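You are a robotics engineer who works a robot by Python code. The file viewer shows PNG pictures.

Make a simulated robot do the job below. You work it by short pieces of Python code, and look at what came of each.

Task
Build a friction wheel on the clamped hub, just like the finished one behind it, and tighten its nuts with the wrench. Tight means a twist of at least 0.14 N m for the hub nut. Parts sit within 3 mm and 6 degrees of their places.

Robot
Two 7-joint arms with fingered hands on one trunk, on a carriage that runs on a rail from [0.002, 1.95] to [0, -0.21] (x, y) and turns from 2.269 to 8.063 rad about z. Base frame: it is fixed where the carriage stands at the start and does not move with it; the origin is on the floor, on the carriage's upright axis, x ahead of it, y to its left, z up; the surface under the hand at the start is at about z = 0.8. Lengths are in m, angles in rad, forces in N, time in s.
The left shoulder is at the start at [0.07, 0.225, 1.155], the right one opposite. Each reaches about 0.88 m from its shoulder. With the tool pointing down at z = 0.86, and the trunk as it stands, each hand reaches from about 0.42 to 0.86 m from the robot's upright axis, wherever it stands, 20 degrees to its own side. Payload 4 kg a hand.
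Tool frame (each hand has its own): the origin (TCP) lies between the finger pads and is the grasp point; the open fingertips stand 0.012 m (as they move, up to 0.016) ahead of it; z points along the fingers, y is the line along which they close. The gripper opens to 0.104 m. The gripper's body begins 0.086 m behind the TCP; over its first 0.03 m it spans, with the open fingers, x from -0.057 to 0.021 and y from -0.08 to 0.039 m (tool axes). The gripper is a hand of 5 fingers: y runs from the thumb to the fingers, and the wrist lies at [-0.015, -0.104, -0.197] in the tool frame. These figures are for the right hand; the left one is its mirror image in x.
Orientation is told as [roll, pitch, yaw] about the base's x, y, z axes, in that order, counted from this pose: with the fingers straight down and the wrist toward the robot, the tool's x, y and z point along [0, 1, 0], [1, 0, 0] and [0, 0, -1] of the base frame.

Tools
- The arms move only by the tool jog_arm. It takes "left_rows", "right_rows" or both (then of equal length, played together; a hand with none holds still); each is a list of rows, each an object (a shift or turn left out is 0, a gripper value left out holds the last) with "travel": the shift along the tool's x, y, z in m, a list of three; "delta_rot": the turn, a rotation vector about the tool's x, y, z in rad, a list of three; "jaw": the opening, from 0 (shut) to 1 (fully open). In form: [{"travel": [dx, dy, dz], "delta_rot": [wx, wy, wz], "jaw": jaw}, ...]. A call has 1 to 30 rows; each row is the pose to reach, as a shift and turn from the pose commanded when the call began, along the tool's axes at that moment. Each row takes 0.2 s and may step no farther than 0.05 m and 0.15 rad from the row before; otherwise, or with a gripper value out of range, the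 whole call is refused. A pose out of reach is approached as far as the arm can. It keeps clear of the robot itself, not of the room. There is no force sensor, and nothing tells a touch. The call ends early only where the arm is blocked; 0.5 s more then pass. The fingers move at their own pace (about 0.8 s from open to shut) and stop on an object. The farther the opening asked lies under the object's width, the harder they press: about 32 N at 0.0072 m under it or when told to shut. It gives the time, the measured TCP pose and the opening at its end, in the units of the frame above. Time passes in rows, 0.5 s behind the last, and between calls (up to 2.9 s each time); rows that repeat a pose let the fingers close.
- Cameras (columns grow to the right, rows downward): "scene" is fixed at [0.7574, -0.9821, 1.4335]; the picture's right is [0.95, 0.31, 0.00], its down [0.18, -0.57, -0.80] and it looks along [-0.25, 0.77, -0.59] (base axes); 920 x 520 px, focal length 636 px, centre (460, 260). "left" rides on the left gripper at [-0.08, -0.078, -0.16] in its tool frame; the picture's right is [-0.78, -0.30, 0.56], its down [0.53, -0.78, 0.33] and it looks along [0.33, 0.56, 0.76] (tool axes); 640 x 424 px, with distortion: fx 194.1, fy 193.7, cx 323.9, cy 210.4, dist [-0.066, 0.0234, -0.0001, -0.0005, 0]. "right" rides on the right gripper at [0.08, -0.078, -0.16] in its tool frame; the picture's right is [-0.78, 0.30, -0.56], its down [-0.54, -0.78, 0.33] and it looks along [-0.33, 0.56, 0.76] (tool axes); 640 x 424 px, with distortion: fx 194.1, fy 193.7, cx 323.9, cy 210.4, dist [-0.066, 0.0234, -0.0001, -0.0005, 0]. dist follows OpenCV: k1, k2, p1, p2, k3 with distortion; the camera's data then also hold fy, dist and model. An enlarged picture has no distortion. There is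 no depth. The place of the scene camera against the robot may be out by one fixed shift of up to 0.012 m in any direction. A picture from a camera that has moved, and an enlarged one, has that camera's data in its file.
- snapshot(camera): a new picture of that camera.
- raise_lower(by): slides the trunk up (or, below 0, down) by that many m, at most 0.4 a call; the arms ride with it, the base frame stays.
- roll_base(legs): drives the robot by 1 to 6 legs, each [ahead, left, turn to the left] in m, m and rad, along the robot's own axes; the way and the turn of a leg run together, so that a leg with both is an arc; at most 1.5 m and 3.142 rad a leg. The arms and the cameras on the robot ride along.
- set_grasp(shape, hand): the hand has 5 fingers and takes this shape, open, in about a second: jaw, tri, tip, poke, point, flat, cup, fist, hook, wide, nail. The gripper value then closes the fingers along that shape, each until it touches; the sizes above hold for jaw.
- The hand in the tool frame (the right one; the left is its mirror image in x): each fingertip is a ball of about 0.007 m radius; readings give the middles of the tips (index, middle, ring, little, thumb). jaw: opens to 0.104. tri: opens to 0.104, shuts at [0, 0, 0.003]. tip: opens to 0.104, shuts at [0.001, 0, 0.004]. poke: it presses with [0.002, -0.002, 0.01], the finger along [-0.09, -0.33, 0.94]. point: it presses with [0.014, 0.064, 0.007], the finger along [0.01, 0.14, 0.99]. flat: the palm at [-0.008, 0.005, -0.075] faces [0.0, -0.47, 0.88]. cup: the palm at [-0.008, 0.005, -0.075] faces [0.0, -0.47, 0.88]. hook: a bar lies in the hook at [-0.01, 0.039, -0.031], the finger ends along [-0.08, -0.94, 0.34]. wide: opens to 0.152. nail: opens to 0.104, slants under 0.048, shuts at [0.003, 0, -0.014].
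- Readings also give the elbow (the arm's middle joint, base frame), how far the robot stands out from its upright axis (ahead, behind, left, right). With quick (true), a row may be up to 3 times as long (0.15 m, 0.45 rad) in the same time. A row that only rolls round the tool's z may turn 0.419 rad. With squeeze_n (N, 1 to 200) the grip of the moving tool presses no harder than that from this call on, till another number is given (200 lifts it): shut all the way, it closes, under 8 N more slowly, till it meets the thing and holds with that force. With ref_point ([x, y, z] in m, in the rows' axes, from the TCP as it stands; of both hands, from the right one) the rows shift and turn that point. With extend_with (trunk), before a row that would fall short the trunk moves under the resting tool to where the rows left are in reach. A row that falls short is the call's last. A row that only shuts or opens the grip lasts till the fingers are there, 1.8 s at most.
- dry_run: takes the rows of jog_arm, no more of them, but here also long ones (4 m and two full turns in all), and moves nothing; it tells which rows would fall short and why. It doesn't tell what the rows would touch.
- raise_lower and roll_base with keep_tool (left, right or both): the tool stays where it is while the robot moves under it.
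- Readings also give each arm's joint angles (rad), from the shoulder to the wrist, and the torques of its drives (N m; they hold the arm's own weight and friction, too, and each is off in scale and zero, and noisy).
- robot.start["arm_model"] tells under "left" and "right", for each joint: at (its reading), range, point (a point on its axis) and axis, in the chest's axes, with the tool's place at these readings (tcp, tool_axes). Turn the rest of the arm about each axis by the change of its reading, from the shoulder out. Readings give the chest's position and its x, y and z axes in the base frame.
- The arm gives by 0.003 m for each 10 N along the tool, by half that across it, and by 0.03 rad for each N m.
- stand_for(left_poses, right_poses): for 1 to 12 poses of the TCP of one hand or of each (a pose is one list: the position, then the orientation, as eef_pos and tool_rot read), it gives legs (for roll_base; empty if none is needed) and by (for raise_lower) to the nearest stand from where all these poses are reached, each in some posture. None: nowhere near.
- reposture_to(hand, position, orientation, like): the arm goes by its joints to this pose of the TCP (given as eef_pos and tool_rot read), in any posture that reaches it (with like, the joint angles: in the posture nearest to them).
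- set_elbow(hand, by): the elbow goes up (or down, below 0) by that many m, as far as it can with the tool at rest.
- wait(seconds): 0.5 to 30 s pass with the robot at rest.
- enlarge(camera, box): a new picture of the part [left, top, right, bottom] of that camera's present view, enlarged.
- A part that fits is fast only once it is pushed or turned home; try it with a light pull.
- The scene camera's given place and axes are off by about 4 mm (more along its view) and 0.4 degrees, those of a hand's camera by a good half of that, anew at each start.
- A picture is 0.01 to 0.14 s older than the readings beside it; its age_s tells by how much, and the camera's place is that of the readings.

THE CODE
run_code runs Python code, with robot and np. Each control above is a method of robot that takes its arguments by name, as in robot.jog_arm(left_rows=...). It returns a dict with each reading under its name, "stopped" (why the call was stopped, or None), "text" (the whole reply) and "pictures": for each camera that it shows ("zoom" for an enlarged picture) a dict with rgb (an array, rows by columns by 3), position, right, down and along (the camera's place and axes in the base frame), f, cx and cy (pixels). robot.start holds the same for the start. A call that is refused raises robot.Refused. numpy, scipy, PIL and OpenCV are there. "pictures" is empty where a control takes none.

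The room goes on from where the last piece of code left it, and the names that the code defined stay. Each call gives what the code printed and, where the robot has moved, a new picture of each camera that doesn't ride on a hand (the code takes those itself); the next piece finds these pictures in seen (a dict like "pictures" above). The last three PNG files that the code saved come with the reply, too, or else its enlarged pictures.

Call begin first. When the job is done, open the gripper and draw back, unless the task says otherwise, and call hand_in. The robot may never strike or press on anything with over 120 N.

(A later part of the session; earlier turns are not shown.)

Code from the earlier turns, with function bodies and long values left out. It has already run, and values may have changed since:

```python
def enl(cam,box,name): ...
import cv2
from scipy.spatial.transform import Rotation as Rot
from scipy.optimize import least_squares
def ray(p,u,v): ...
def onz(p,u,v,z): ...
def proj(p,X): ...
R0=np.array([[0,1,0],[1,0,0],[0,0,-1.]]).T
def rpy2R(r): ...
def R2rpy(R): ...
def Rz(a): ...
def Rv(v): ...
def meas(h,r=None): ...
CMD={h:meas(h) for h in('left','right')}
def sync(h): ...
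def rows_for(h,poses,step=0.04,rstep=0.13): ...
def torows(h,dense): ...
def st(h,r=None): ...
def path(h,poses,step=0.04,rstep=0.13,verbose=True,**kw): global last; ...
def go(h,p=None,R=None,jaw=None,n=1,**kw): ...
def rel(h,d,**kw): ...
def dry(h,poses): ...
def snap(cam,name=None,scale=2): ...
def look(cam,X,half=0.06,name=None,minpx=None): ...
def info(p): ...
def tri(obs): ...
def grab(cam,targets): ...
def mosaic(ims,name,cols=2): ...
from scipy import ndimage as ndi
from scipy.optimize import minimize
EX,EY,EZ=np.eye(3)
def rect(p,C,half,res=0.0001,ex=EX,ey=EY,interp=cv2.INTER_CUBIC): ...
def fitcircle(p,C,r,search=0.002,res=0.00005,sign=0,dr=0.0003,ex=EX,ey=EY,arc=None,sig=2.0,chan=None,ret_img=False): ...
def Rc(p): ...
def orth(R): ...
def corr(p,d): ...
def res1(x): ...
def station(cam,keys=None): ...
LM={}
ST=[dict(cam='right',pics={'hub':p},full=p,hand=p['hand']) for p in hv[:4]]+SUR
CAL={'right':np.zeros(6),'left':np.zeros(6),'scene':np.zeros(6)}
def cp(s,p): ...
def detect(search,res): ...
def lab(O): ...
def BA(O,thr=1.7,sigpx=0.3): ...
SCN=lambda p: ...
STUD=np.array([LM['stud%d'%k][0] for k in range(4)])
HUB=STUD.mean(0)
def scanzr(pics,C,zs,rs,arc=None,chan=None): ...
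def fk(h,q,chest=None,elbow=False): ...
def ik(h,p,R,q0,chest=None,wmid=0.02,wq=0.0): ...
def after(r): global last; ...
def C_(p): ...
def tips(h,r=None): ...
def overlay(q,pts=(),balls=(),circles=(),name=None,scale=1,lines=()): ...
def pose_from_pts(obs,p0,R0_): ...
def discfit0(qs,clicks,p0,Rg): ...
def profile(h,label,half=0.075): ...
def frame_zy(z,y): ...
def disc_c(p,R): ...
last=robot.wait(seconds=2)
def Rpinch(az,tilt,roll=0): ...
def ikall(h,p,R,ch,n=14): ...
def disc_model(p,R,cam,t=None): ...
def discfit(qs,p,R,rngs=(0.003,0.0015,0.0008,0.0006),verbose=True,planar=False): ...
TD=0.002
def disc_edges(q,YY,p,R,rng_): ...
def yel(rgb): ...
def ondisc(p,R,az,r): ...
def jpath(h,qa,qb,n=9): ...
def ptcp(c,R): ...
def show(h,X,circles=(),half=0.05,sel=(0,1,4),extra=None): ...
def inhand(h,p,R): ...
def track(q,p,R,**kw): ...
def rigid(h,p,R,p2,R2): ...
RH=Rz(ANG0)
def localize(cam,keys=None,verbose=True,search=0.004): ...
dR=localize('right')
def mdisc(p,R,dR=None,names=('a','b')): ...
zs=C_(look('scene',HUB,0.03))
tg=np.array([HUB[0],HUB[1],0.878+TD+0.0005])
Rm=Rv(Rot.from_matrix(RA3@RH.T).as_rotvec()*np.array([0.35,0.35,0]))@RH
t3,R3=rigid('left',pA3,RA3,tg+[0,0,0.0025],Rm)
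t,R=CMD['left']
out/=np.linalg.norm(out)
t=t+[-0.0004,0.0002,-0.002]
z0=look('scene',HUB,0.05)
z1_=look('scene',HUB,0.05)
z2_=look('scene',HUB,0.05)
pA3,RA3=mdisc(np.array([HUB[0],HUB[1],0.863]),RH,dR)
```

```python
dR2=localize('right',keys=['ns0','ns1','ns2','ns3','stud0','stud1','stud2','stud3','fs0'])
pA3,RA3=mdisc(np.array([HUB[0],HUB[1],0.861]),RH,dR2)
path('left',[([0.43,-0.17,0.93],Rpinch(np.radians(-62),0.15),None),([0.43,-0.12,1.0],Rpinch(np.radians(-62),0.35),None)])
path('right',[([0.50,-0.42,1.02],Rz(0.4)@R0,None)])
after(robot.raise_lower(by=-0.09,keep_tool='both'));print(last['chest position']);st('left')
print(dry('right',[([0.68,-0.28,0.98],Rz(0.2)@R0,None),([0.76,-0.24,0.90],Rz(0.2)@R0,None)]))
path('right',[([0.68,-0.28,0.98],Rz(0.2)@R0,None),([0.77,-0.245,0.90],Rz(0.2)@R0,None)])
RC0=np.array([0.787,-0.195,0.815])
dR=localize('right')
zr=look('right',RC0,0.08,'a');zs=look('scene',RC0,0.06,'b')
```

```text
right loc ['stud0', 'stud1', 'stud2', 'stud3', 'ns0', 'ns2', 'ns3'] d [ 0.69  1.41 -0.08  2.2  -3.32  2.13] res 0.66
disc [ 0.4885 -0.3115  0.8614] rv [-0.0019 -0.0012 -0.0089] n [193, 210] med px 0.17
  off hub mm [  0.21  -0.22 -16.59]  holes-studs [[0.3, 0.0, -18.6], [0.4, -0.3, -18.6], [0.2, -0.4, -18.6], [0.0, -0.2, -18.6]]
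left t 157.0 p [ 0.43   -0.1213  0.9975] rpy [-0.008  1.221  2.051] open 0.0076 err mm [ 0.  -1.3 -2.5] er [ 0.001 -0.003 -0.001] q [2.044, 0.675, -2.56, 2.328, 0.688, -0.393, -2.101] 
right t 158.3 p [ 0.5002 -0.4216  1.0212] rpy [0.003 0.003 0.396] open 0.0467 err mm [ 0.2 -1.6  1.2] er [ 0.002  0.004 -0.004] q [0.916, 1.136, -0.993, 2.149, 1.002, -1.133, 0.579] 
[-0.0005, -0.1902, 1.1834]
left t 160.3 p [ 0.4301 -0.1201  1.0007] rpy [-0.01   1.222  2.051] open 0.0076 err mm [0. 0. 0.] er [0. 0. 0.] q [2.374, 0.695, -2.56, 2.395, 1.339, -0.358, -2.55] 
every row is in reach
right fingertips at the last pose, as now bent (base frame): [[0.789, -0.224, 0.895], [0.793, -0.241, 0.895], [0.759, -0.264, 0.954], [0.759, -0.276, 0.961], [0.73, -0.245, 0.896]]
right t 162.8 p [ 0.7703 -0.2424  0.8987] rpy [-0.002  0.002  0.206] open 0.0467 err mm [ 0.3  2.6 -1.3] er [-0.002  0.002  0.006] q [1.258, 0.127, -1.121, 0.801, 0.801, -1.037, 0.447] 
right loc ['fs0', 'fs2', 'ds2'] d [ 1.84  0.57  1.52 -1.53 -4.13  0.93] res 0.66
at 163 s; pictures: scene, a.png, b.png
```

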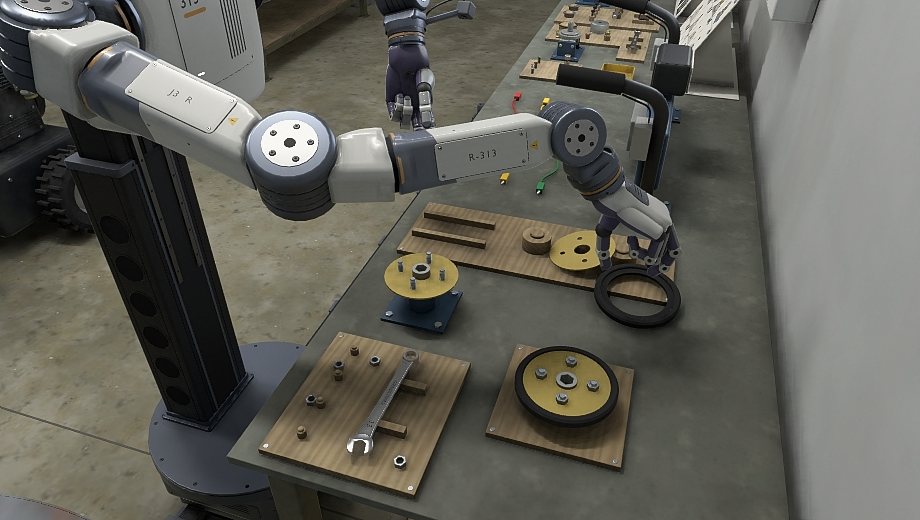

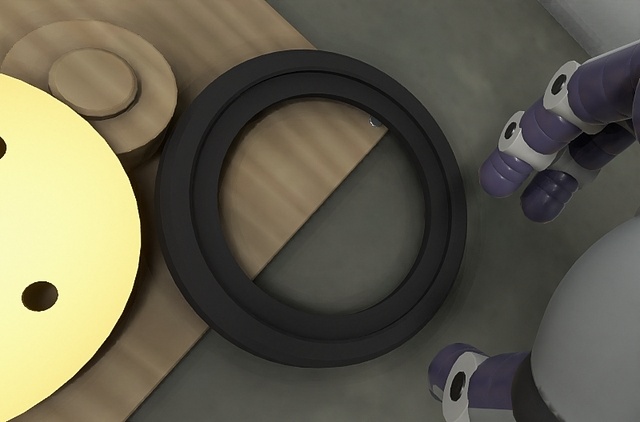

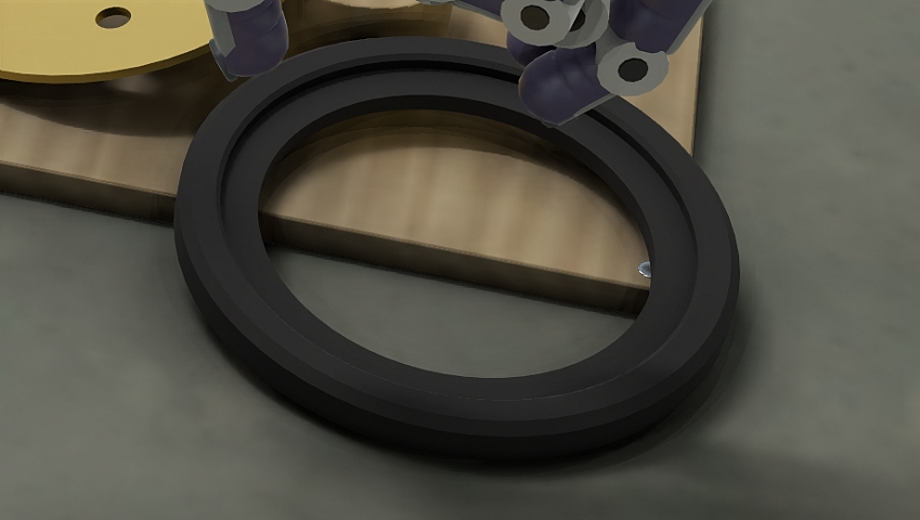

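```python
TD=0.0024
RI=0.045;WH=0.0027
def ring_model(q,p,R,ri):
    th=np.linspace(0,2*np.pi,120,endpoint=False);d=np.stack([np.cos(th),np.sin(th),0*th],1)
    outs=[]
    for prof,sg in (([(0.0635,0.0039),(0.0635,-0.0039),(0.061,0.0063),(0.061,-0.0063)],1),([(ri,WH),(ri,-WH),(0.0547,0.0063)],-1)):
        C=np.stack([d*r+[0,0,z] for r,z in prof]);UV=np.stack([proj(q,p+c@R.T) for c in C])
        t2=proj(q,p+(C[0]+0.0002*np.cross(EZ,d))@R.T)-UV[0];t2/=np.linalg.norm(t2,axis=1)[:,None];n2=np.stack([-t2[:,1],t2[:,0]],1)
        o2=proj(q,p+(C[0]+0.0002*sg*d)@R.T)-UV[0];n2*=np.sign((o2*n2).sum(1))[:,None]
        k=(UV*n2).sum(2).argmax(0);i=np.arange(len(th))
        outs.append((C[k,i],UV[k,i],n2,np.where((sg<0)&(k<2),1,0)[:,None]*d))
    return [np.vstack(a) for a in zip(*outs)]
def ringfit(qs,p,R,rngs=(25,12,6,3,2),freeri=False,verbose=True):
    global RI
    Gs=[ndi.gaussian_filter(q['rgb'].astype(float).max(2),0.6) for q in qs]
    for rg in rngs:
        D=[]
        for q,G in zip(qs,Gs):
            X,UV,n2,dd=ring_model(q,p,R,RI);s=np.linspace(-rg,rg,max(21,4*rg+1))
            W=UV[:,None]+s[None,:,None]*n2[:,None];sv=lambda W:ndi.map_coordinates(G,[W[...,1]-0.5,W[...,0]-0.5],order=1,cval=np.nan)
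            a,b=sv(W-n2[:,None]*1.0),sv(W+n2[:,None]*1.0);g=np.nan_to_num((b-a)*(sv(W-n2[:,None]*2.5)<68),nan=0)
            k=g.argmax(1);i=np.arange(len(X));ok=(g[i,k]>14)&(k>0)&(k<len(s)-1)
            w=np.maximum(g-0.6*g[i,k][:,None],0)*(np.abs(s[None]-s[k][:,None])<2.1);so=(w*s).sum(1)/(w.sum(1)+1e-9)
            D.append((X[ok],(UV+so[:,None]*n2)[ok],n2[ok],dd[ok]))
        def f(x):
            R2=Rv([x[3],x[4],0])@R
            return np.r_[np.concatenate([((proj(q,p+x[:3]+(X+dd*x[5])@R2.T)-E)*n).sum(1) for q,(X,E,n,dd) in zip(qs,D) if len(X)]),x[5]*(1 if freeri else 1e6)]
        o=least_squares(f,np.zeros(6),x_scale=1e-3,loss='cauchy',f_scale=max(0.5,rg/4));x=o.x
        p=p+x[:3];R=Rv([x[3],x[4],0])@R
        if freeri: RI+=x[5]
    if verbose: print('ring',p,'n',R[:,2],'RI %.4f'%RI,[len(d[0]) for d in D],'med %.2f'%np.median(np.abs(o.fun)))
    return p,R
def ring_c(p,R): return [(p+R[:,2]*z,r,R) for r,z in ((0.0635,0.0039),(0.0547,0.0063),(RI,WH))]
qs=[corr(zr,dR),C_(zs)]
pR,RR_=ringfit(qs,np.array([0.787,-0.2,0.814]),Rv([0.13,0,0]),freeri=True)
pR,RR_=ringfit(qs,pR,RR_,freeri=True)
def bright(q,g=2.2): 
    q=dict(q);q['rgb']=np.clip(q['rgb']*g,0,255).astype(np.uint8);return q
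overlay(bright(qs[0]),circles=ring_c(pR,RR_),name='a',scale=2);overlay(bright(qs[1]),circles=ring_c(pR,RR_),name='b');
```

```text
ring [ 0.792  -0.1995  0.8132] n [ 0.0184 -0.1281  0.9916] RI 0.0450 [143, 103] med 0.16
ring [ 0.792  -0.1995  0.8132] n [ 0.0184 -0.1281  0.9916] RI 0.0450 [143, 103] med 0.16
at 163 s; pictures: a.png, b.png
```

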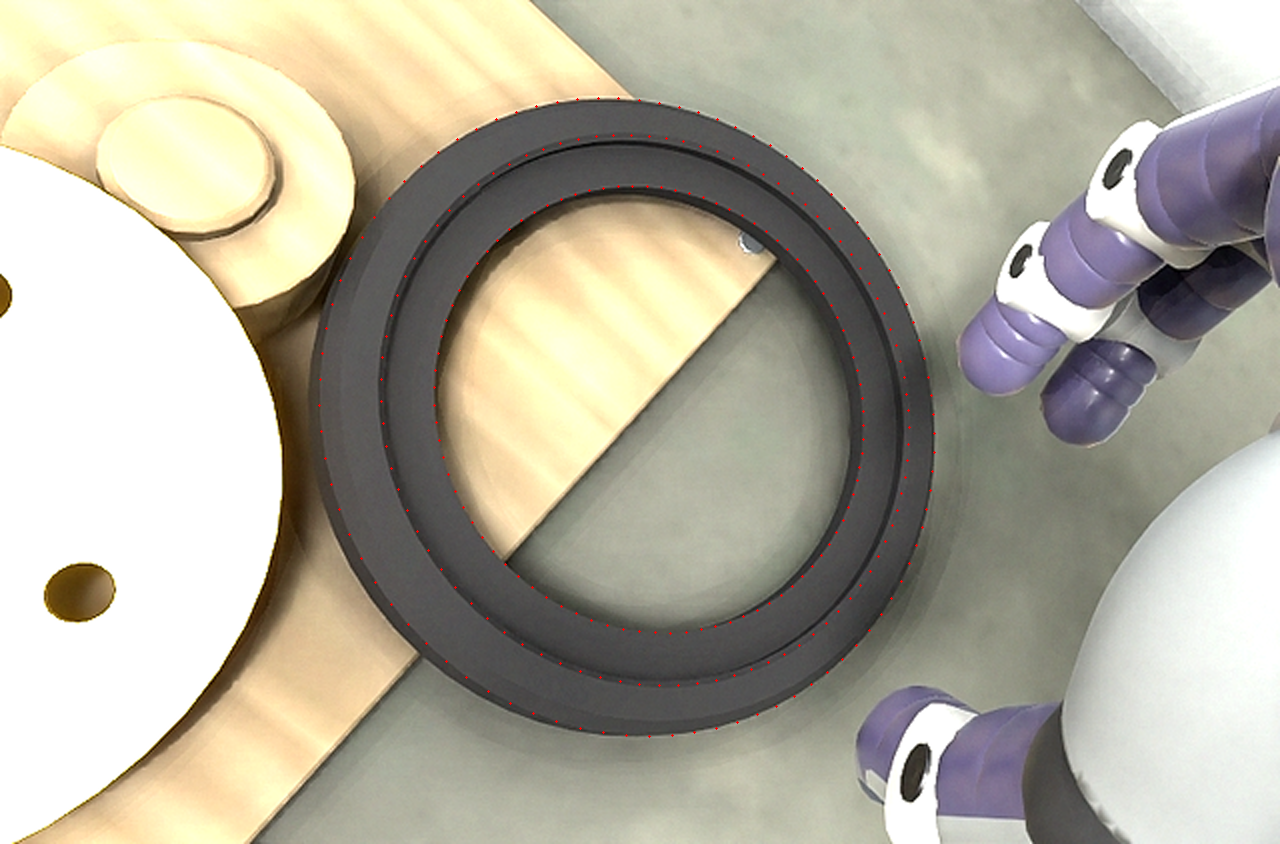

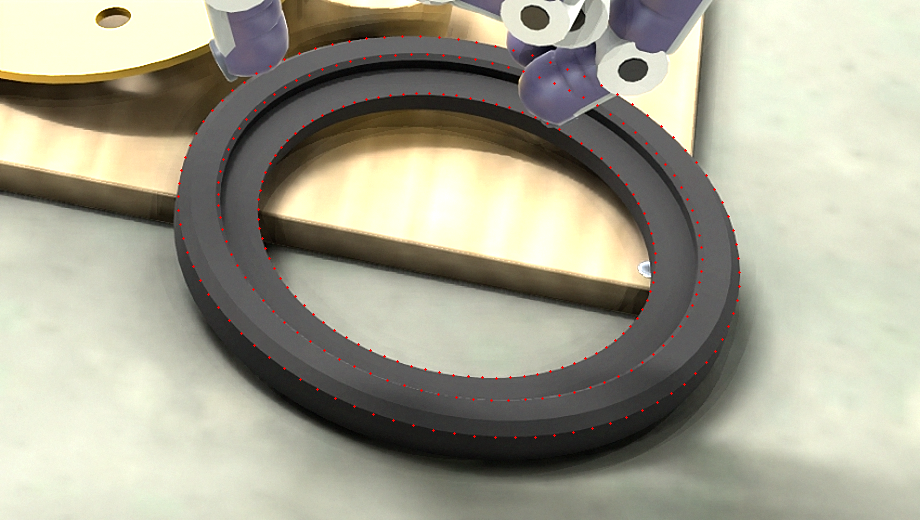

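```python
OFF=np.array([0,0,0.0015])
nR=RR_[:,2];YR=0.52
RGr=frame_zy(-nR,[np.cos(YR),np.sin(YR),0])
# ring centre in the tool frame when gripped
cin=np.array([0,0.0538,0.0032])
gR=pR+OFF-RGr@cin;print(gR)
path('right',[(gR+0.05*nR,RGr,0.28,4),(gR+0.015*nR,RGr,0.28,5),(gR,RGr,0.28,5),(gR,RGr,0.28,1)])
T=(tips('right')-OFF-pR)@RR_;print(T,np.linalg.norm(T[:,:2],axis=1))
zz=show('right',gR,ring_c(pR,RR_),half=0.035)
```

```text
[ 0.7453 -0.2264  0.8153]
right t 166.0 p [ 0.7464 -0.2256  0.8153] rpy [ 0.118 -0.049  0.517] open 0.0289 err mm [1.1 0.8 0. ] er [-0.002 -0.003  0.003] q [1.107, 0.15, -1.058, 0.735, 1.108, -0.808, -0.059] 
[[-0.0311 -0.0078 -0.0015]
 [-0.0223 -0.023  -0.0008]
 [-0.0396 -0.0518  0.058 ]
 [-0.0353 -0.0601  0.0661]
 [-0.0655 -0.0373 -0.0003]] [0.0321 0.032  0.0652 0.0697 0.0754]
at 166 s; pictures: scene, a.png, b.png
```

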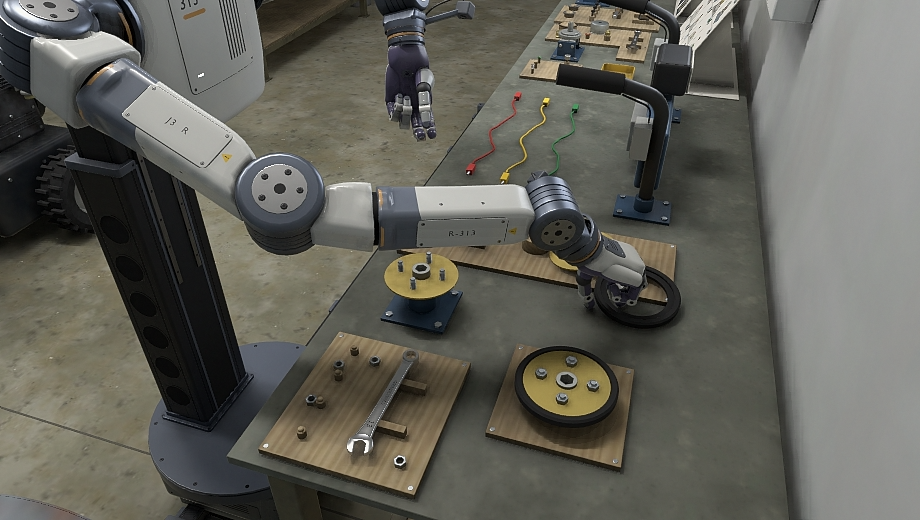

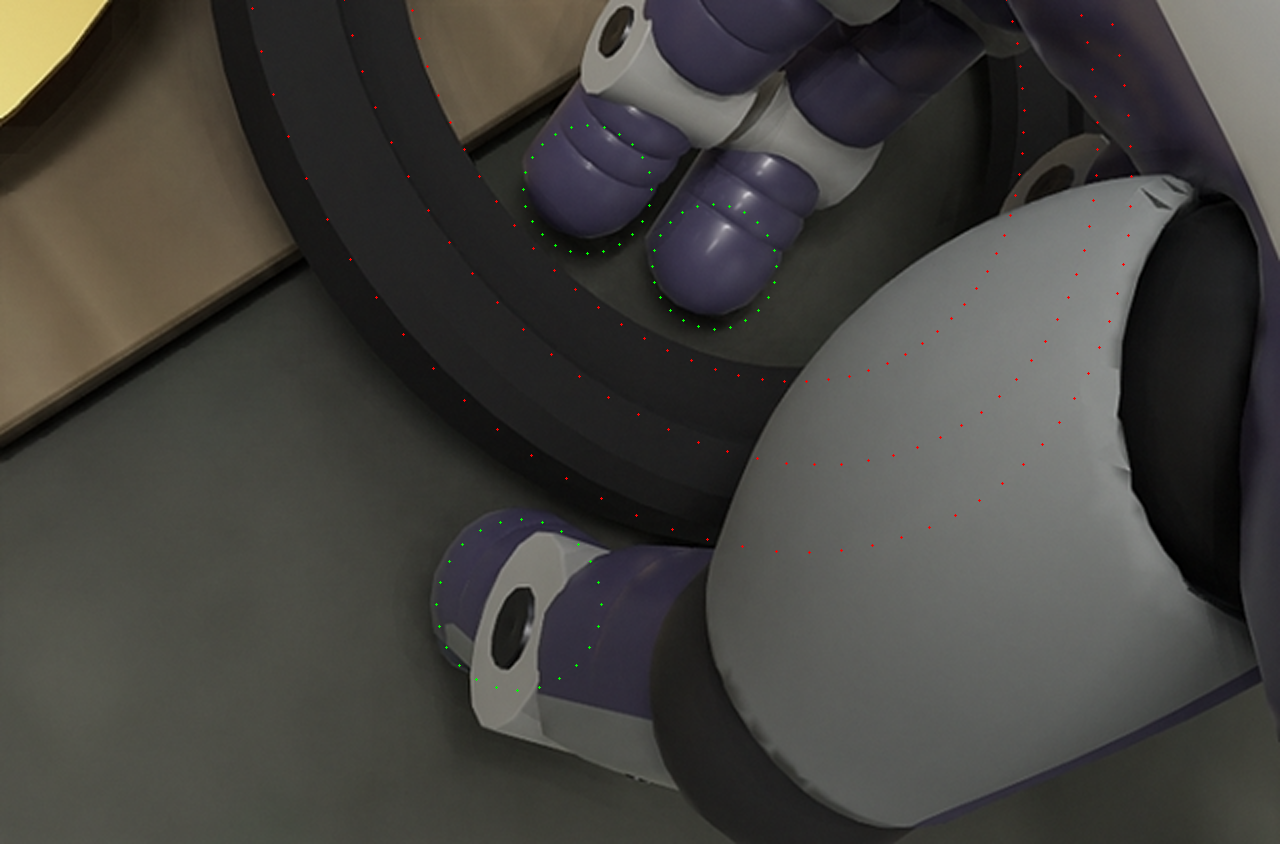

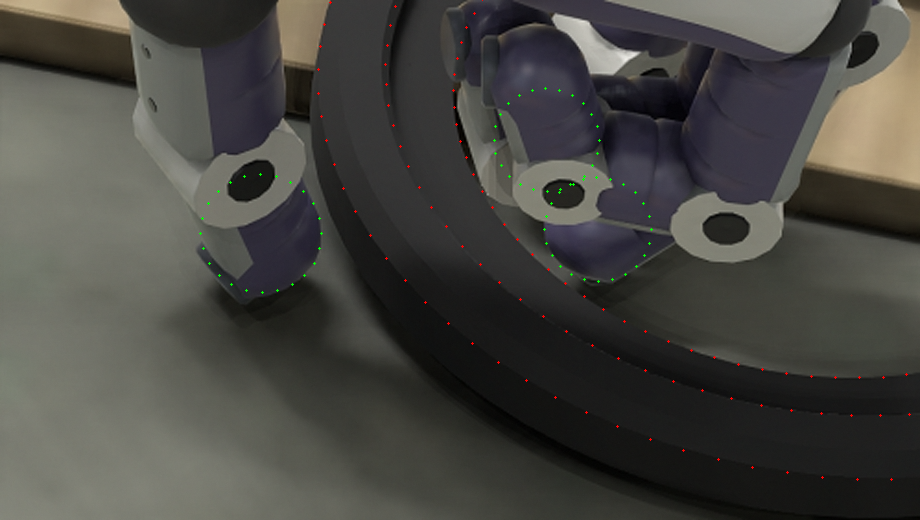

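```python
g2=gR-0.001*RGr[:,1]+0.0005*nR
path('right',[(g2,RGr,None,1),(g2,RGr,0.09,1),(g2,RGr,None,2)],squeeze_n=15)
print(last['right_fingertips'])
z0=look('scene',pR,0.06)
rel('right',[0,0,0.012],n=4)
print(last['right_fingertips'])
zs=look('scene',pR,0.06);mosaic([z0,zs],'a',1)
zr=look('right',pR+[-0.02,0,0.01],0.07,'b')
p_,R_=ringfit([C_(zs),C_(zr)],pR+[0,0,0.012],RR_)
```

```text
right t 167.5 p [ 0.7464 -0.2261  0.8145] rpy [ 0.118 -0.049  0.517] open 0.0154 err mm [ 2.   0.8 -1.2] er [-0.002 -0.003  0.003] q [1.105, 0.155, -1.058, 0.744, 1.108, -0.808, -0.058] 
[[0.0082, 0.0129, 0.0037], [-0.009, 0.0127, 0.0033], [-0.0249, -0.0066, -0.0622], [-0.0356, -0.0074, -0.0672], [-0.0004, -0.0152, 0.0011]]
right t 168.7 p [ 0.7458 -0.2254  0.8271] rpy [ 0.118 -0.047  0.517] open 0.0155 err mm [ 1.4  1.5 -0.6] er [-0.003 -0.001  0.003] q [1.115, 0.168, -1.058, 0.778, 1.098, -0.836, -0.028] 
[[0.0082, 0.0129, 0.0037], [-0.0074, 0.0142, 0.0038], [-0.0245, -0.0036, -0.0644], [-0.0365, -0.0045, -0.071], [-0.0006, -0.0136, 0.0027]]
ring [ 0.7913 -0.1979  0.8213] n [ 0.0704 -0.0729  0.9948] RI 0.0450 [93, 84] med 0.16
at 169 s; pictures: scene, a.png, b.png
```

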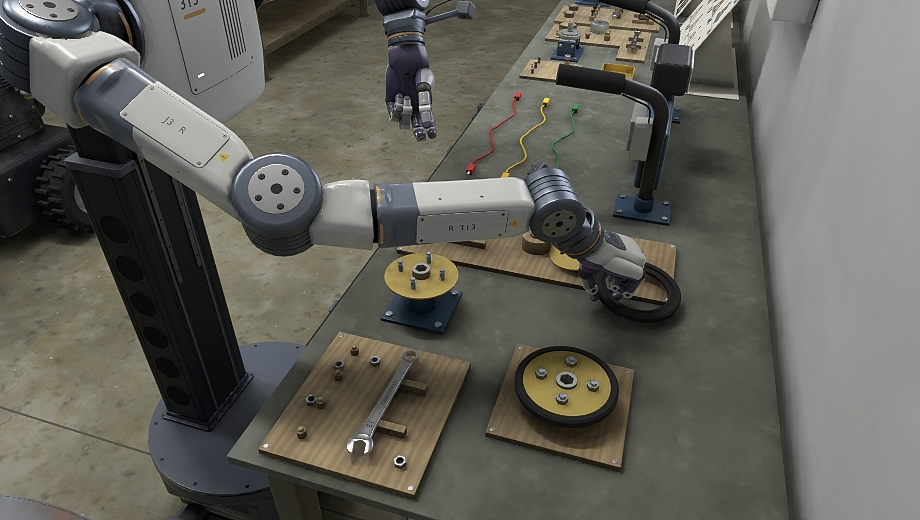

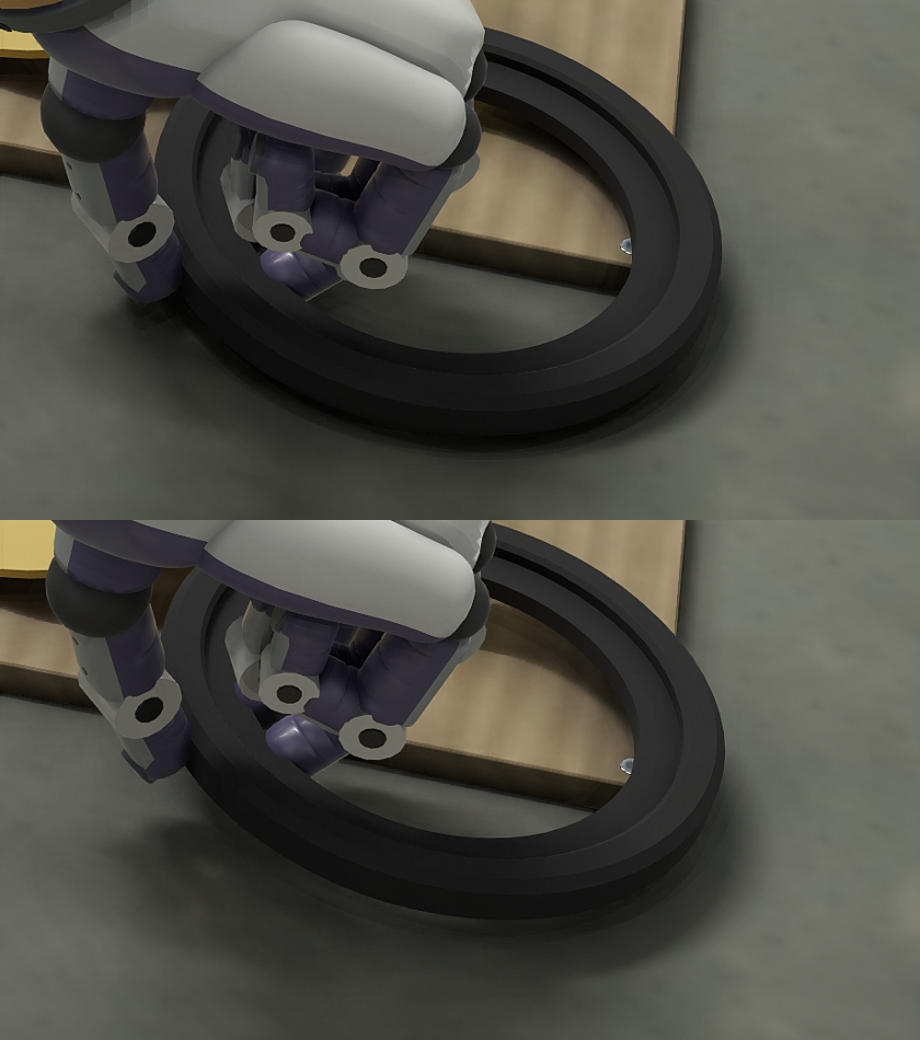

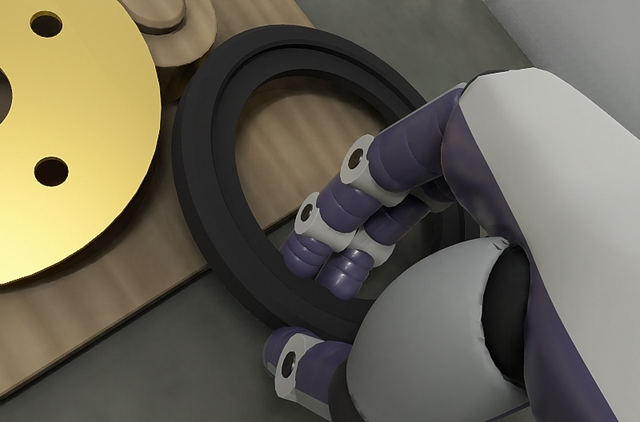

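```python
def ringinhand(p,R,h='right'):
    t,Rt=meas(h);c=Rt.T@(p+OFF-t);n=Rt.T@R[:,2]
    print('  t',last['time'],'in hand',np.round(c*1000,1),'droop %.1f roll %.1f'%(np.degrees(np.arctan2(n[1],-n[2])),np.degrees(np.arctan2(n[0],-n[2]))))
ringinhand(p_,R_)
rel('right',[0,-0.005,0.015],n=4,squeeze_n=22)
zs=look('scene',p_,0.06,'a');zr=look('right',p_+[-0.02,0,0.01],0.07,'b')
p_,R_=ringfit([C_(zs),C_(zr)],p_+[0,-0.005,0.015],R_);ringinhand(p_,R_)
last=robot.wait(seconds=1.5)
zs=look('scene',p_,0.06,'a');zr=look('right',p_+[-0.02,0,0.01],0.07,'b')
p_,R_=ringfit([C_(zs),C_(zr)],p_,R_);ringinhand(p_,R_);print(last['right_fingertips'])
```

```text
t 168.7 in hand [ 0.6 52.9  6.9] droop 4.1 roll 1.1
right t 170.0 p [ 0.745  -0.2307  0.8428] rpy [ 0.118 -0.049  0.517] open 0.0131 err mm [0.6 1.2 0.1] er [-0.002 -0.003  0.003] q [1.127, 0.192, -1.051, 0.819, 1.094, -0.866, -0.01] 
ring [ 0.7904 -0.2017  0.8361] n [ 0.0538 -0.059   0.9968] RI 0.0450 [112, 132] med 0.22
  t 170.0 in hand [ 1.8 53.4  8.1] droop 3.8 roll 2.3
ring [ 0.7916 -0.2037  0.8348] n [ 0.065  -0.0501  0.9966] RI 0.0450 [119, 121] med 0.25
  t 171.5 in hand [-0.9 53.6  8.7] droop 4.5 roll 2.4
[[0.0083, 0.0131, 0.004], [-0.009, 0.0137, 0.004], [-0.0245, -0.0036, -0.0644], [-0.0365, -0.0045, -0.071], [-0.0008, -0.015, 0.0023]]
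at 172 s; pictures: scene, a.png, b.png
```

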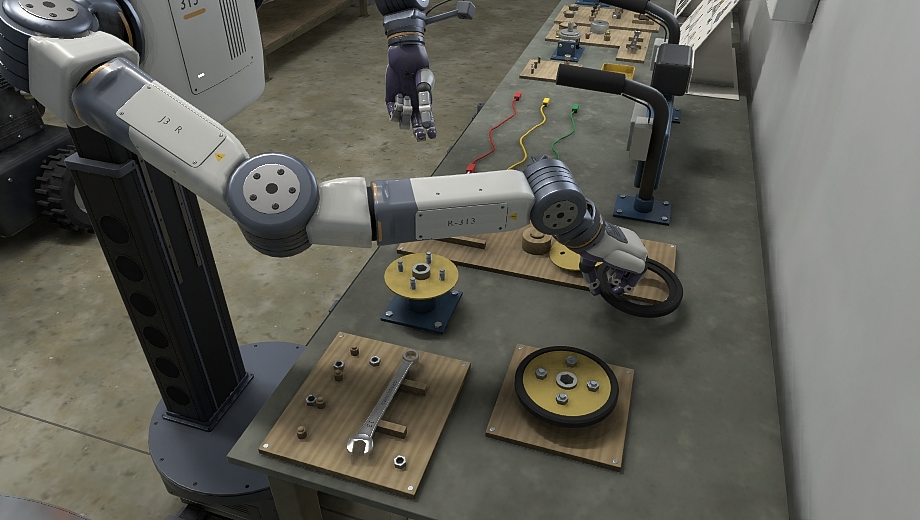

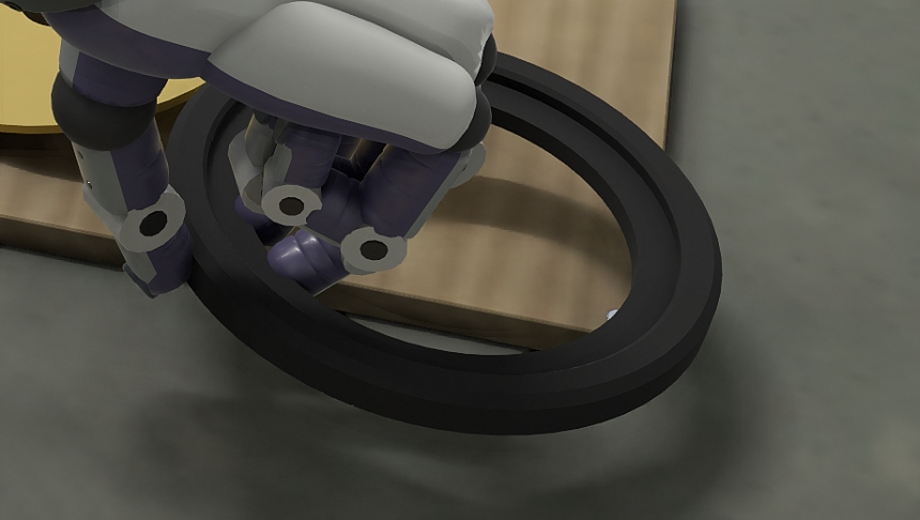

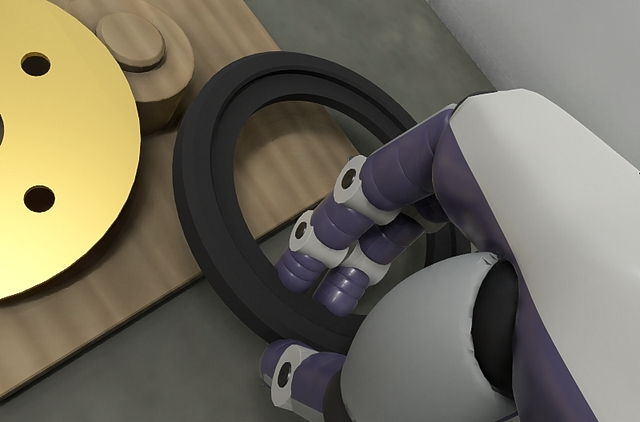

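```python
def level(R): # frame with the same heading but level
    return Rv(np.cross(R[:,2],EZ)*np.arccos(np.clip(R[2,2],-1,1))/(np.linalg.norm(np.cross(R[:,2],EZ))+1e-12))@R
dy=0.785-R2rpy(CMD['right'][1])[2]
ZR=0.8641
t1,R1=rigid('right',p_,R_,p_+[-0.03,-0.02,0.06],level(R_))
tg=np.array([HUB[0],HUB[1],0.90])
t2,R2=rigid('right',p_,R_,tg,Rz(dy)@level(R_))
t3=t2-[0,0,0.02]
print(R2rpy(R2),dry('right',[(t1,R1,None),(t2,R2,None),(t3,R2,None)]))
path('right',[(t1,R1,None,4),(t2,R2,None,12)])
dR=localize('right',keys=['ns0','ns1','stud0','stud1','stud2','stud3','fs0','ds0'])
zs=look('scene',tg-[0,0,0.01],0.06);zr=look('right',tg,0.075)
qs=[C_(zs),corr(zr,dR)]
p_,R_=ringfit(qs,tg,np.eye(3));ringinhand(p_,R_);print((p_-HUB)*1000)
overlay(qs[0],circles=ring_c(p_,R_),name='a');overlay(qs[1],circles=ring_c(p_,R_),name='b',scale=2);zl=look('left',HUB,0.08,'c')
```

```text
[ 0.0449 -0.0792  0.7898] every row is in reach
right fingertips at the last pose, as now bent (base frame): [[0.454, -0.335, 0.882], [0.467, -0.346, 0.881], [0.464, -0.376, 0.948], [0.472, -0.386, 0.953], [0.44, -0.36, 0.881]]
right t 175.3 p [ 0.4516 -0.3497  0.9043] rpy [ 0.045 -0.083  0.792] open 0.0129 err mm [ 1.8  1.1 -2. ] er [ 0.003 -0.003  0.002] q [0.812, 1.112, -1.016, 2.225, 1.098, -0.925, 0.272] 
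right loc ['stud1', 'ns0', 'ds0'] d [-1.21 -0.88 -0.84 -0.29  2.71  0.42] res 0.62
ring [ 0.4856 -0.3116  0.9008] n [-0.0013 -0.0042  1.    ] RI 0.0450 [150, 141] med 0.19
  t 175.3 in hand [ 2.3 50.7  6.3] droop 4.5 roll 2.5
[-2.6708 -0.3128 22.8222]
at 175 s; pictures: scene, a.png, b.png, c.png
```

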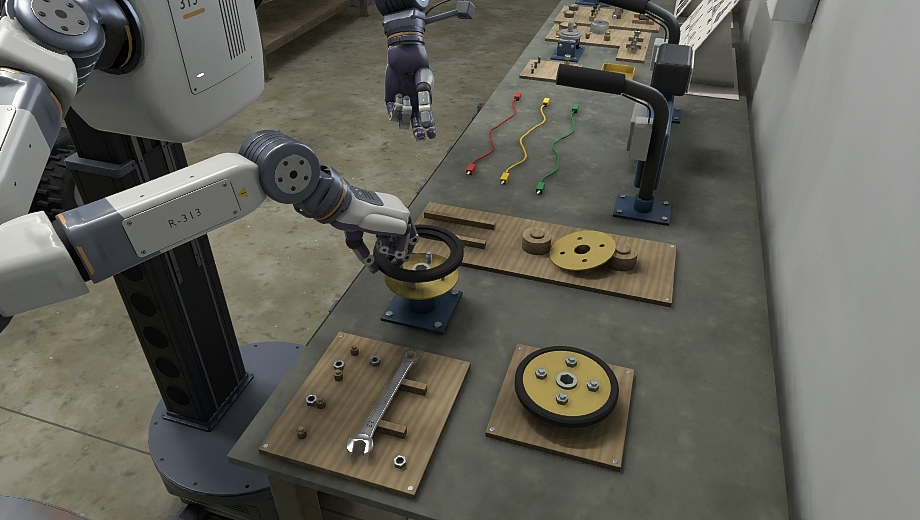

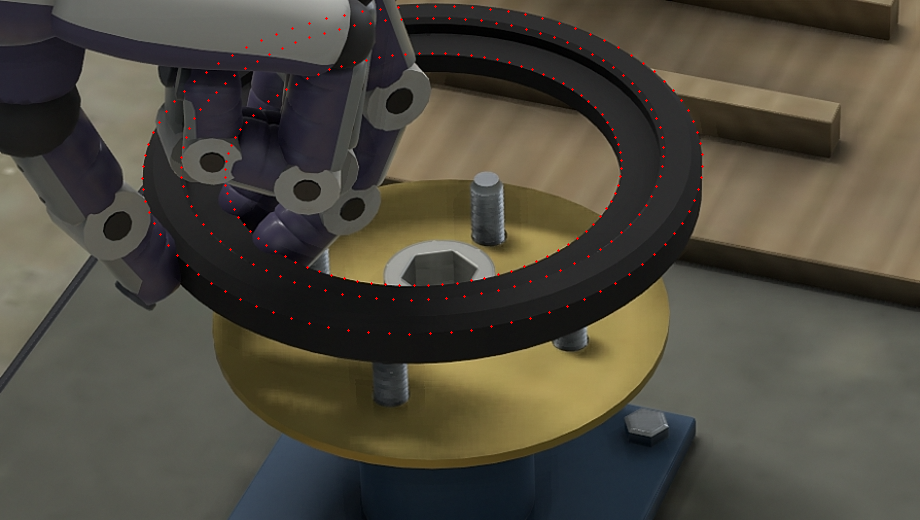

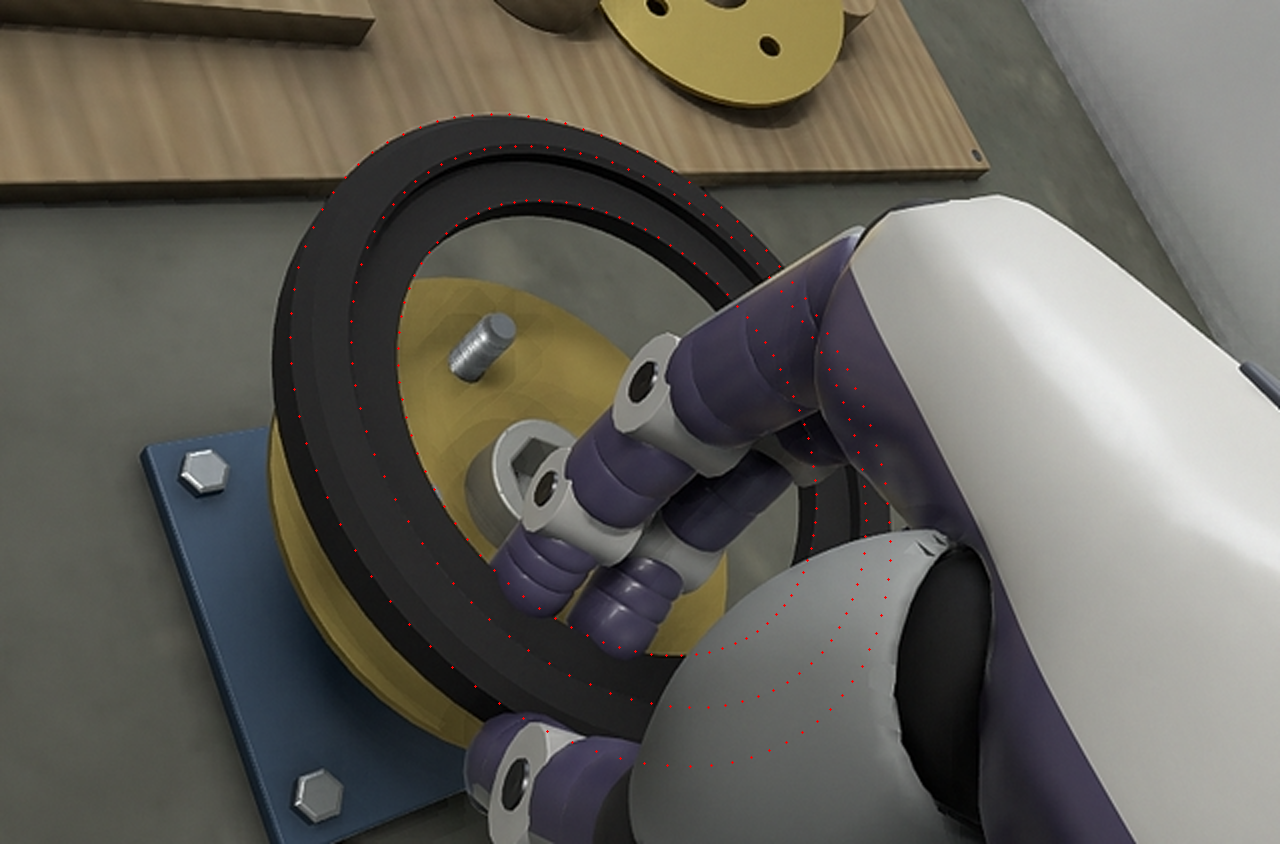

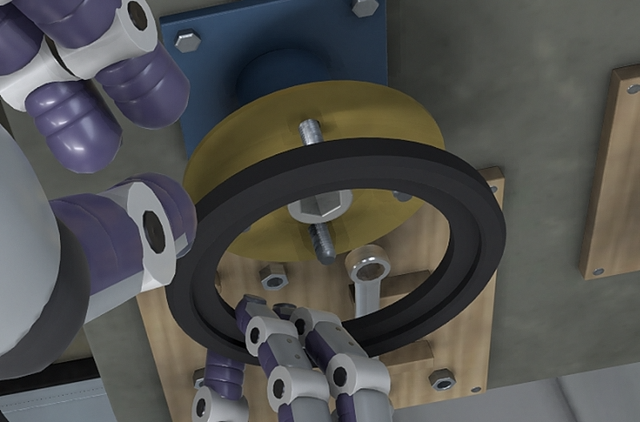

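```python
def fithex(p,C,a,search=0.002,res=0.0001,da=0.0004,rhole=None,sign=0,sig=1.5,ang0=None,dang=None,ex=EX,ey=EY):
    im,n=rect(p,C,a*1.2+search+da+0.001,res,ex,ey)
    g=im.astype(float).mean(2)
    gx=ndi.gaussian_filter(g,sig,order=(0,1)); gy=-ndi.gaussian_filter(g,sig,order=(1,0))
    s=np.linspace(-0.45,0.45,9)
    def pts(ang,aa):
        k=ang+np.repeat(np.arange(6),len(s))*np.pi/3;c,sn=np.cos(k),np.sin(k);t=np.tile(s,6)*aa
        X,Y=aa*c-t*sn,aa*sn+t*c
        if rhole:
            th=np.linspace(0,2*np.pi,30,endpoint=False)
            X=np.r_[X,rhole*np.cos(th)];Y=np.r_[Y,rhole*np.sin(th)];c=np.r_[c,-np.cos(th)];sn=np.r_[sn,-np.sin(th)]
        return X,Y,c,sn
    def score(x,y,ang,aa):
        X,Y,c,sn=pts(ang,aa);x=np.atleast_1d(x)[:,None];y=np.atleast_1d(y)[:,None]
        u=n+(x+X)/res;v=n-(y+Y)/res
        A=ndi.map_coordinates(gx,[v,u],order=1);B=ndi.map_coordinates(gy,[v,u],order=1)
        rad=A*c+B*sn;tan=np.abs(-A*sn+B*c);rad=np.abs(rad) if sign==0 else rad*sign
        return np.sqrt(np.maximum(rad-tan,0)+1e-3).mean(1)
    stp=max(res*2,search/12);k=np.arange(-search,search+1e-9,stp);XX,YY=[q.ravel() for q in np.meshgrid(k,k)];best=None
    angs=np.arange(0,np.pi/3,0.07) if ang0 is None else ang0+np.arange(-dang,dang+1e-9,0.05)
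    for ang in angs:
        for aa in (np.linspace(a-da,a+da,3) if da else [a]):
            sc=score(XX,YY,ang,aa);i=sc.argmax()
            if best is None or sc[i]>best[0]: best=(sc[i],XX[i]*1e3,YY[i]*1e3,ang*5,aa*1e3)
    x0=np.array(best[1:]) if da else np.array(best[1:4])
    f=lambda q:-score(q[0]*1e-3,q[1]*1e-3,q[2]/5,q[3]*1e-3 if da else a)[0]
    o=minimize(f,x0,method='Nelder-Mead',options=dict(xatol=.004,initial_simplex=x0+np.vstack([np.zeros(len(x0)),np.eye(len(x0))*0.12])))
    x,y,ang=o.x[0]*1e-3,o.x[1]*1e-3,o.x[2]/5;aa=o.x[3]*1e-3 if da else a
    im=im.copy();X,Y,_,_=pts(ang,aa)
    for u,v in zip(n+(x+X)/res,n-(y+Y)/res): im[int(round(v)),int(round(u))]=(255,0,0)
    return np.array(C)+x*ex+y*ey,ang,aa,-o.fun,im
ims=[];BO={}
for k,(sx,sy) in enumerate(((-1,-1),(-1,1),(1,1),(1,-1))):
    X=np.array([HUB[0]+sx*0.038,HUB[1]+sy*0.038,0.8085]);ob=[]
    for i in (0,1,2,3,4,5,7,11):
        q=cp(ST[i],ST[i]['pics']['hub']);u,v=proj(q,X)[0];H,W=q['rgb'].shape[:2]
        # hidden by the flange?
        Xf=X+(q['position']-X)*(0.856-X[2])/(q['position'][2]-X[2])
        if not(20<u<W-20 and 20<v<H-20) or np.linalg.norm((Xf-HUB)[:2])<0.047: continue
        Cn,ang,aa,sc_,im=fithex(q,X,0.0042,search=0.002,da=0.0003,res=0.00008)
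        ims.append(im);ob.append((q,*proj(q,Cn)[0]));print(k,i,Cn,round(ang,2),round(aa*1e3,2),round(sc_,2))
    if len(ob)>1: BO[k]=tri(ob);print(BO[k])
mosaic(ims,'a',6)
```

```text
0 0 [ 0.4501 -0.3495  0.8085] 0.52 3.84 2.88
0 1 [ 0.45   -0.3496  0.8085] 0.5 3.87 2.71
0 2 [ 0.4505 -0.3493  0.8085] 0.5 3.83 2.83
0 3 [ 0.4502 -0.3492  0.8085] 0.54 4.0 3.88
0 5 [ 0.45   -0.3492  0.8085] 0.53 4.03 3.88
0 11 [ 0.4499 -0.3491  0.8085] 0.56 4.17 2.65
(array([ 0.4501, -0.3493,  0.8089]), array([0.09, 0.17, 0.25, 0.12, 0.16, 0.14]))
1 0 [ 0.4501 -0.2731  0.8085] 0.54 4.03 3.72
1 1 [ 0.4501 -0.2733  0.8085] 0.53 3.85 3.05
1 2 [ 0.4503 -0.2731  0.8085] 0.54 4.18 3.36
1 4 [ 0.4502 -0.2732  0.8085] 0.52 3.84 3.47
1 5 [ 0.4503 -0.2729  0.8085] 0.54 4.18 3.58
(array([ 0.4502, -0.2732,  0.8091]), array([0.13, 0.16, 0.02, 0.11, 0.13]))
2 4 [ 0.5268 -0.273   0.8085] 0.55 4.6 2.74
2 11 [ 0.5267 -0.2737  0.8085] 0.52 4.79 2.89
(array([ 0.5267, -0.2732,  0.8081]), array([0.17, 0.17]))
3 3 [ 0.527  -0.3492  0.8085] 0.55 4.61 2.37
3 7 [ 0.5268 -0.3493  0.8085] 0.55 4.56 2.43
(array([ 0.527 , -0.3491,  0.8081]), array([0.07, 0.07]))
at 175 s; pictures: a.png
```

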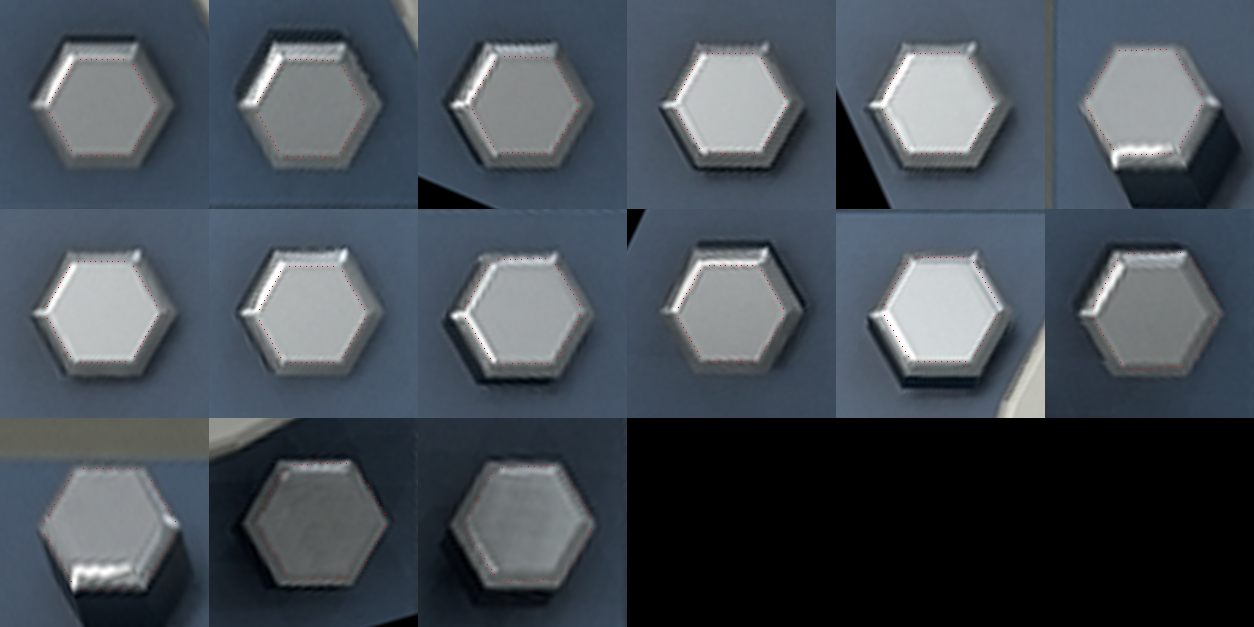

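```python
for k,(sx,sy) in enumerate(((-1,-1),(-1,1),(1,1),(1,-1))):
    LM['hb%d'%k]=[np.array([HUB[0]+sx*0.0381,HUB[1]+sy*0.0381,0.8080]),0.005]
for k in [k for k in LM if k[0] in 'AB']: del LM[k]
def localize(cam,keys=None,verbose=True,search=0.004,skip=(),prior=(0.001,0.003),dbg=None):
    p=corr(snap(cam),CAL[cam]);H,W=p['rgb'].shape[:2];O=[];ims=[]
    for k,(X,r) in LM.items():
        if (keys is not None and k not in keys) or any(k.startswith(s) for s in skip): continue
        d=(X-p['position'])@p['along'];D=np.linalg.norm(X-p['position'])
        if d<0.06 or D>0.5 or (p['position'][2]-X[2])/D<0.3: continue
        u,v=proj(p,X)[0]
        if not(12<u<W-12 and 12<v<H-12): continue
        z=look(cam,X,0.012,minpx=30);q=C_(z)
        if k[:2]=='hb':
            q2=dict(q);q2['rgb']=np.repeat(q['rgb'][...,:1],3,2)
            Cn,_,_,sc_,im=fithex(q2,X,0.005,search=search,res=0.00012,da=0,sign=-1,ang0=0.523,dang=0)
        else:
            Cn,rr,sc_,im=fitcircle(q,X,r,search=search,res=0.00012,dr=0,chan=[-1,0,1.3] if k[1]=='s' else None,sign=-1 if k[1]=='s' else 0)
        im=cv2.resize(im,(140,140));cv2.putText(im,'%s %.1f'%(k,sc_),(1,10),0,0.4,(0,255,255),1);ims.append(im)
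        if sc_>(2.1 if k[:2]=='st' else 1.7): O.append((z,X,proj(q,Cn)[0],k))
    if dbg: mosaic(ims,dbg,7)
    if not O: print('no landmarks');return CAL[cam].copy()
    def f(x,s):
        r=np.concatenate([(proj(corr(z,CAL[cam]+x),X)[0]-uv)/(s*(1.5 if k[:2]=='hb' else 1)) for z,X,uv,k in O])
        r=np.sign(r)*np.sqrt(4*np.log1p(r*r/4))
        return np.r_[r,x[:3]/prior[0],x[3:]/prior[1]]
    x=np.zeros(6)
    for s in (4,1.2,0.4): x=least_squares(f,x,args=(s,),x_scale=1e-3).x
    e=[np.linalg.norm(proj(corr(z,CAL[cam]+x),X)[0]-uv) for z,X,uv,k in O]
    if verbose: print(cam,'loc',' '.join('%s:%.1f'%(o_[3],v) for o_,v in zip(O,e)),'d',np.round(x*1000,1))
    return CAL[cam]+x
dL=localize('left',search=0.006,prior=(0.002,0.005),dbg='c')
def mring(tg,Rg=np.eye(3),loc=True):
    dR=localize('right') if loc else CAL['right']
    qs=[C_(look('scene',tg,0.06)),corr(look('right',tg,0.075),dR),corr(look('left',tg,0.075),dL)]
    p,R=ringfit(qs,tg,Rg,rngs=(15,8,4,2,2));ringinhand(p,R);print('  off seat mm',np.round((p-[HUB[0],HUB[1],ZR])*1000,2))
    mosaic([overlay(q,circles=ring_c(p,R)) for q in qs[1:]],'b',2);overlay(qs[0],circles=ring_c(p,R),name='a')
    return p,R
p_,R_=mring(p_,R_)
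tg=np.array([HUB[0],HUB[1],ZR+0.009])
t2,R2=rigid('right',p_,R_,tg,level(R_))
path('right',[(t2+[0,0,0.02],R2,None,2),(t2,R2,None,6),(t2,R2,None,1)])
p_,R_=mring(tg)
```

```text
left loc ds0:0.1 hb1:1.1 hb2:0.6 d [-0.8 -0.4  3.2  4.7 -2.1 -2.3]
right loc stud1:1.4 ns0:0.7 ns2:0.1 ds0:0.9 hb0:0.5 hb1:2.3 d [-0.4 -0.8 -0.3 -0.8 -0.9  1.4]
ring [ 0.4855 -0.311   0.9004] n [ 0.0013 -0.0037  1.    ] RI 0.0450 [149, 109, 187] med 0.34
  t 175.3 in hand [ 2.8 51.   6.8] droop 4.7 roll 2.4
  off seat mm [-2.82  0.26 36.27]
right t 177.5 p [ 0.4545 -0.3509  0.8765] rpy [ 0.037 -0.076  0.793] open 0.0124 err mm [ 1.9  0.2 -2.6] er [-0.004 -0.002  0.003] q [0.766, 1.091, -1.042, 2.187, 1.042, -0.885, 0.257] 
right loc stud0:0.2 stud1:1.0 ns0:2.0 ns2:0.2 ds0:0.6 hb0:1.1 hb1:2.2 d [ 0.9  1.3 -0.5 -0.6 -2.3  0.8]
ring [ 0.4889 -0.312   0.8741] n [-0.0089 -0.0188  0.9998] RI 0.0450 [155, 116, 160] med 0.36
  t 177.5 in hand [ 2.6 51.6  5. ] droop 3.2 roll 1.7
  off seat mm [ 0.62 -0.79  9.98]
at 178 s; pictures: scene, c.png, b.png, a.png
```

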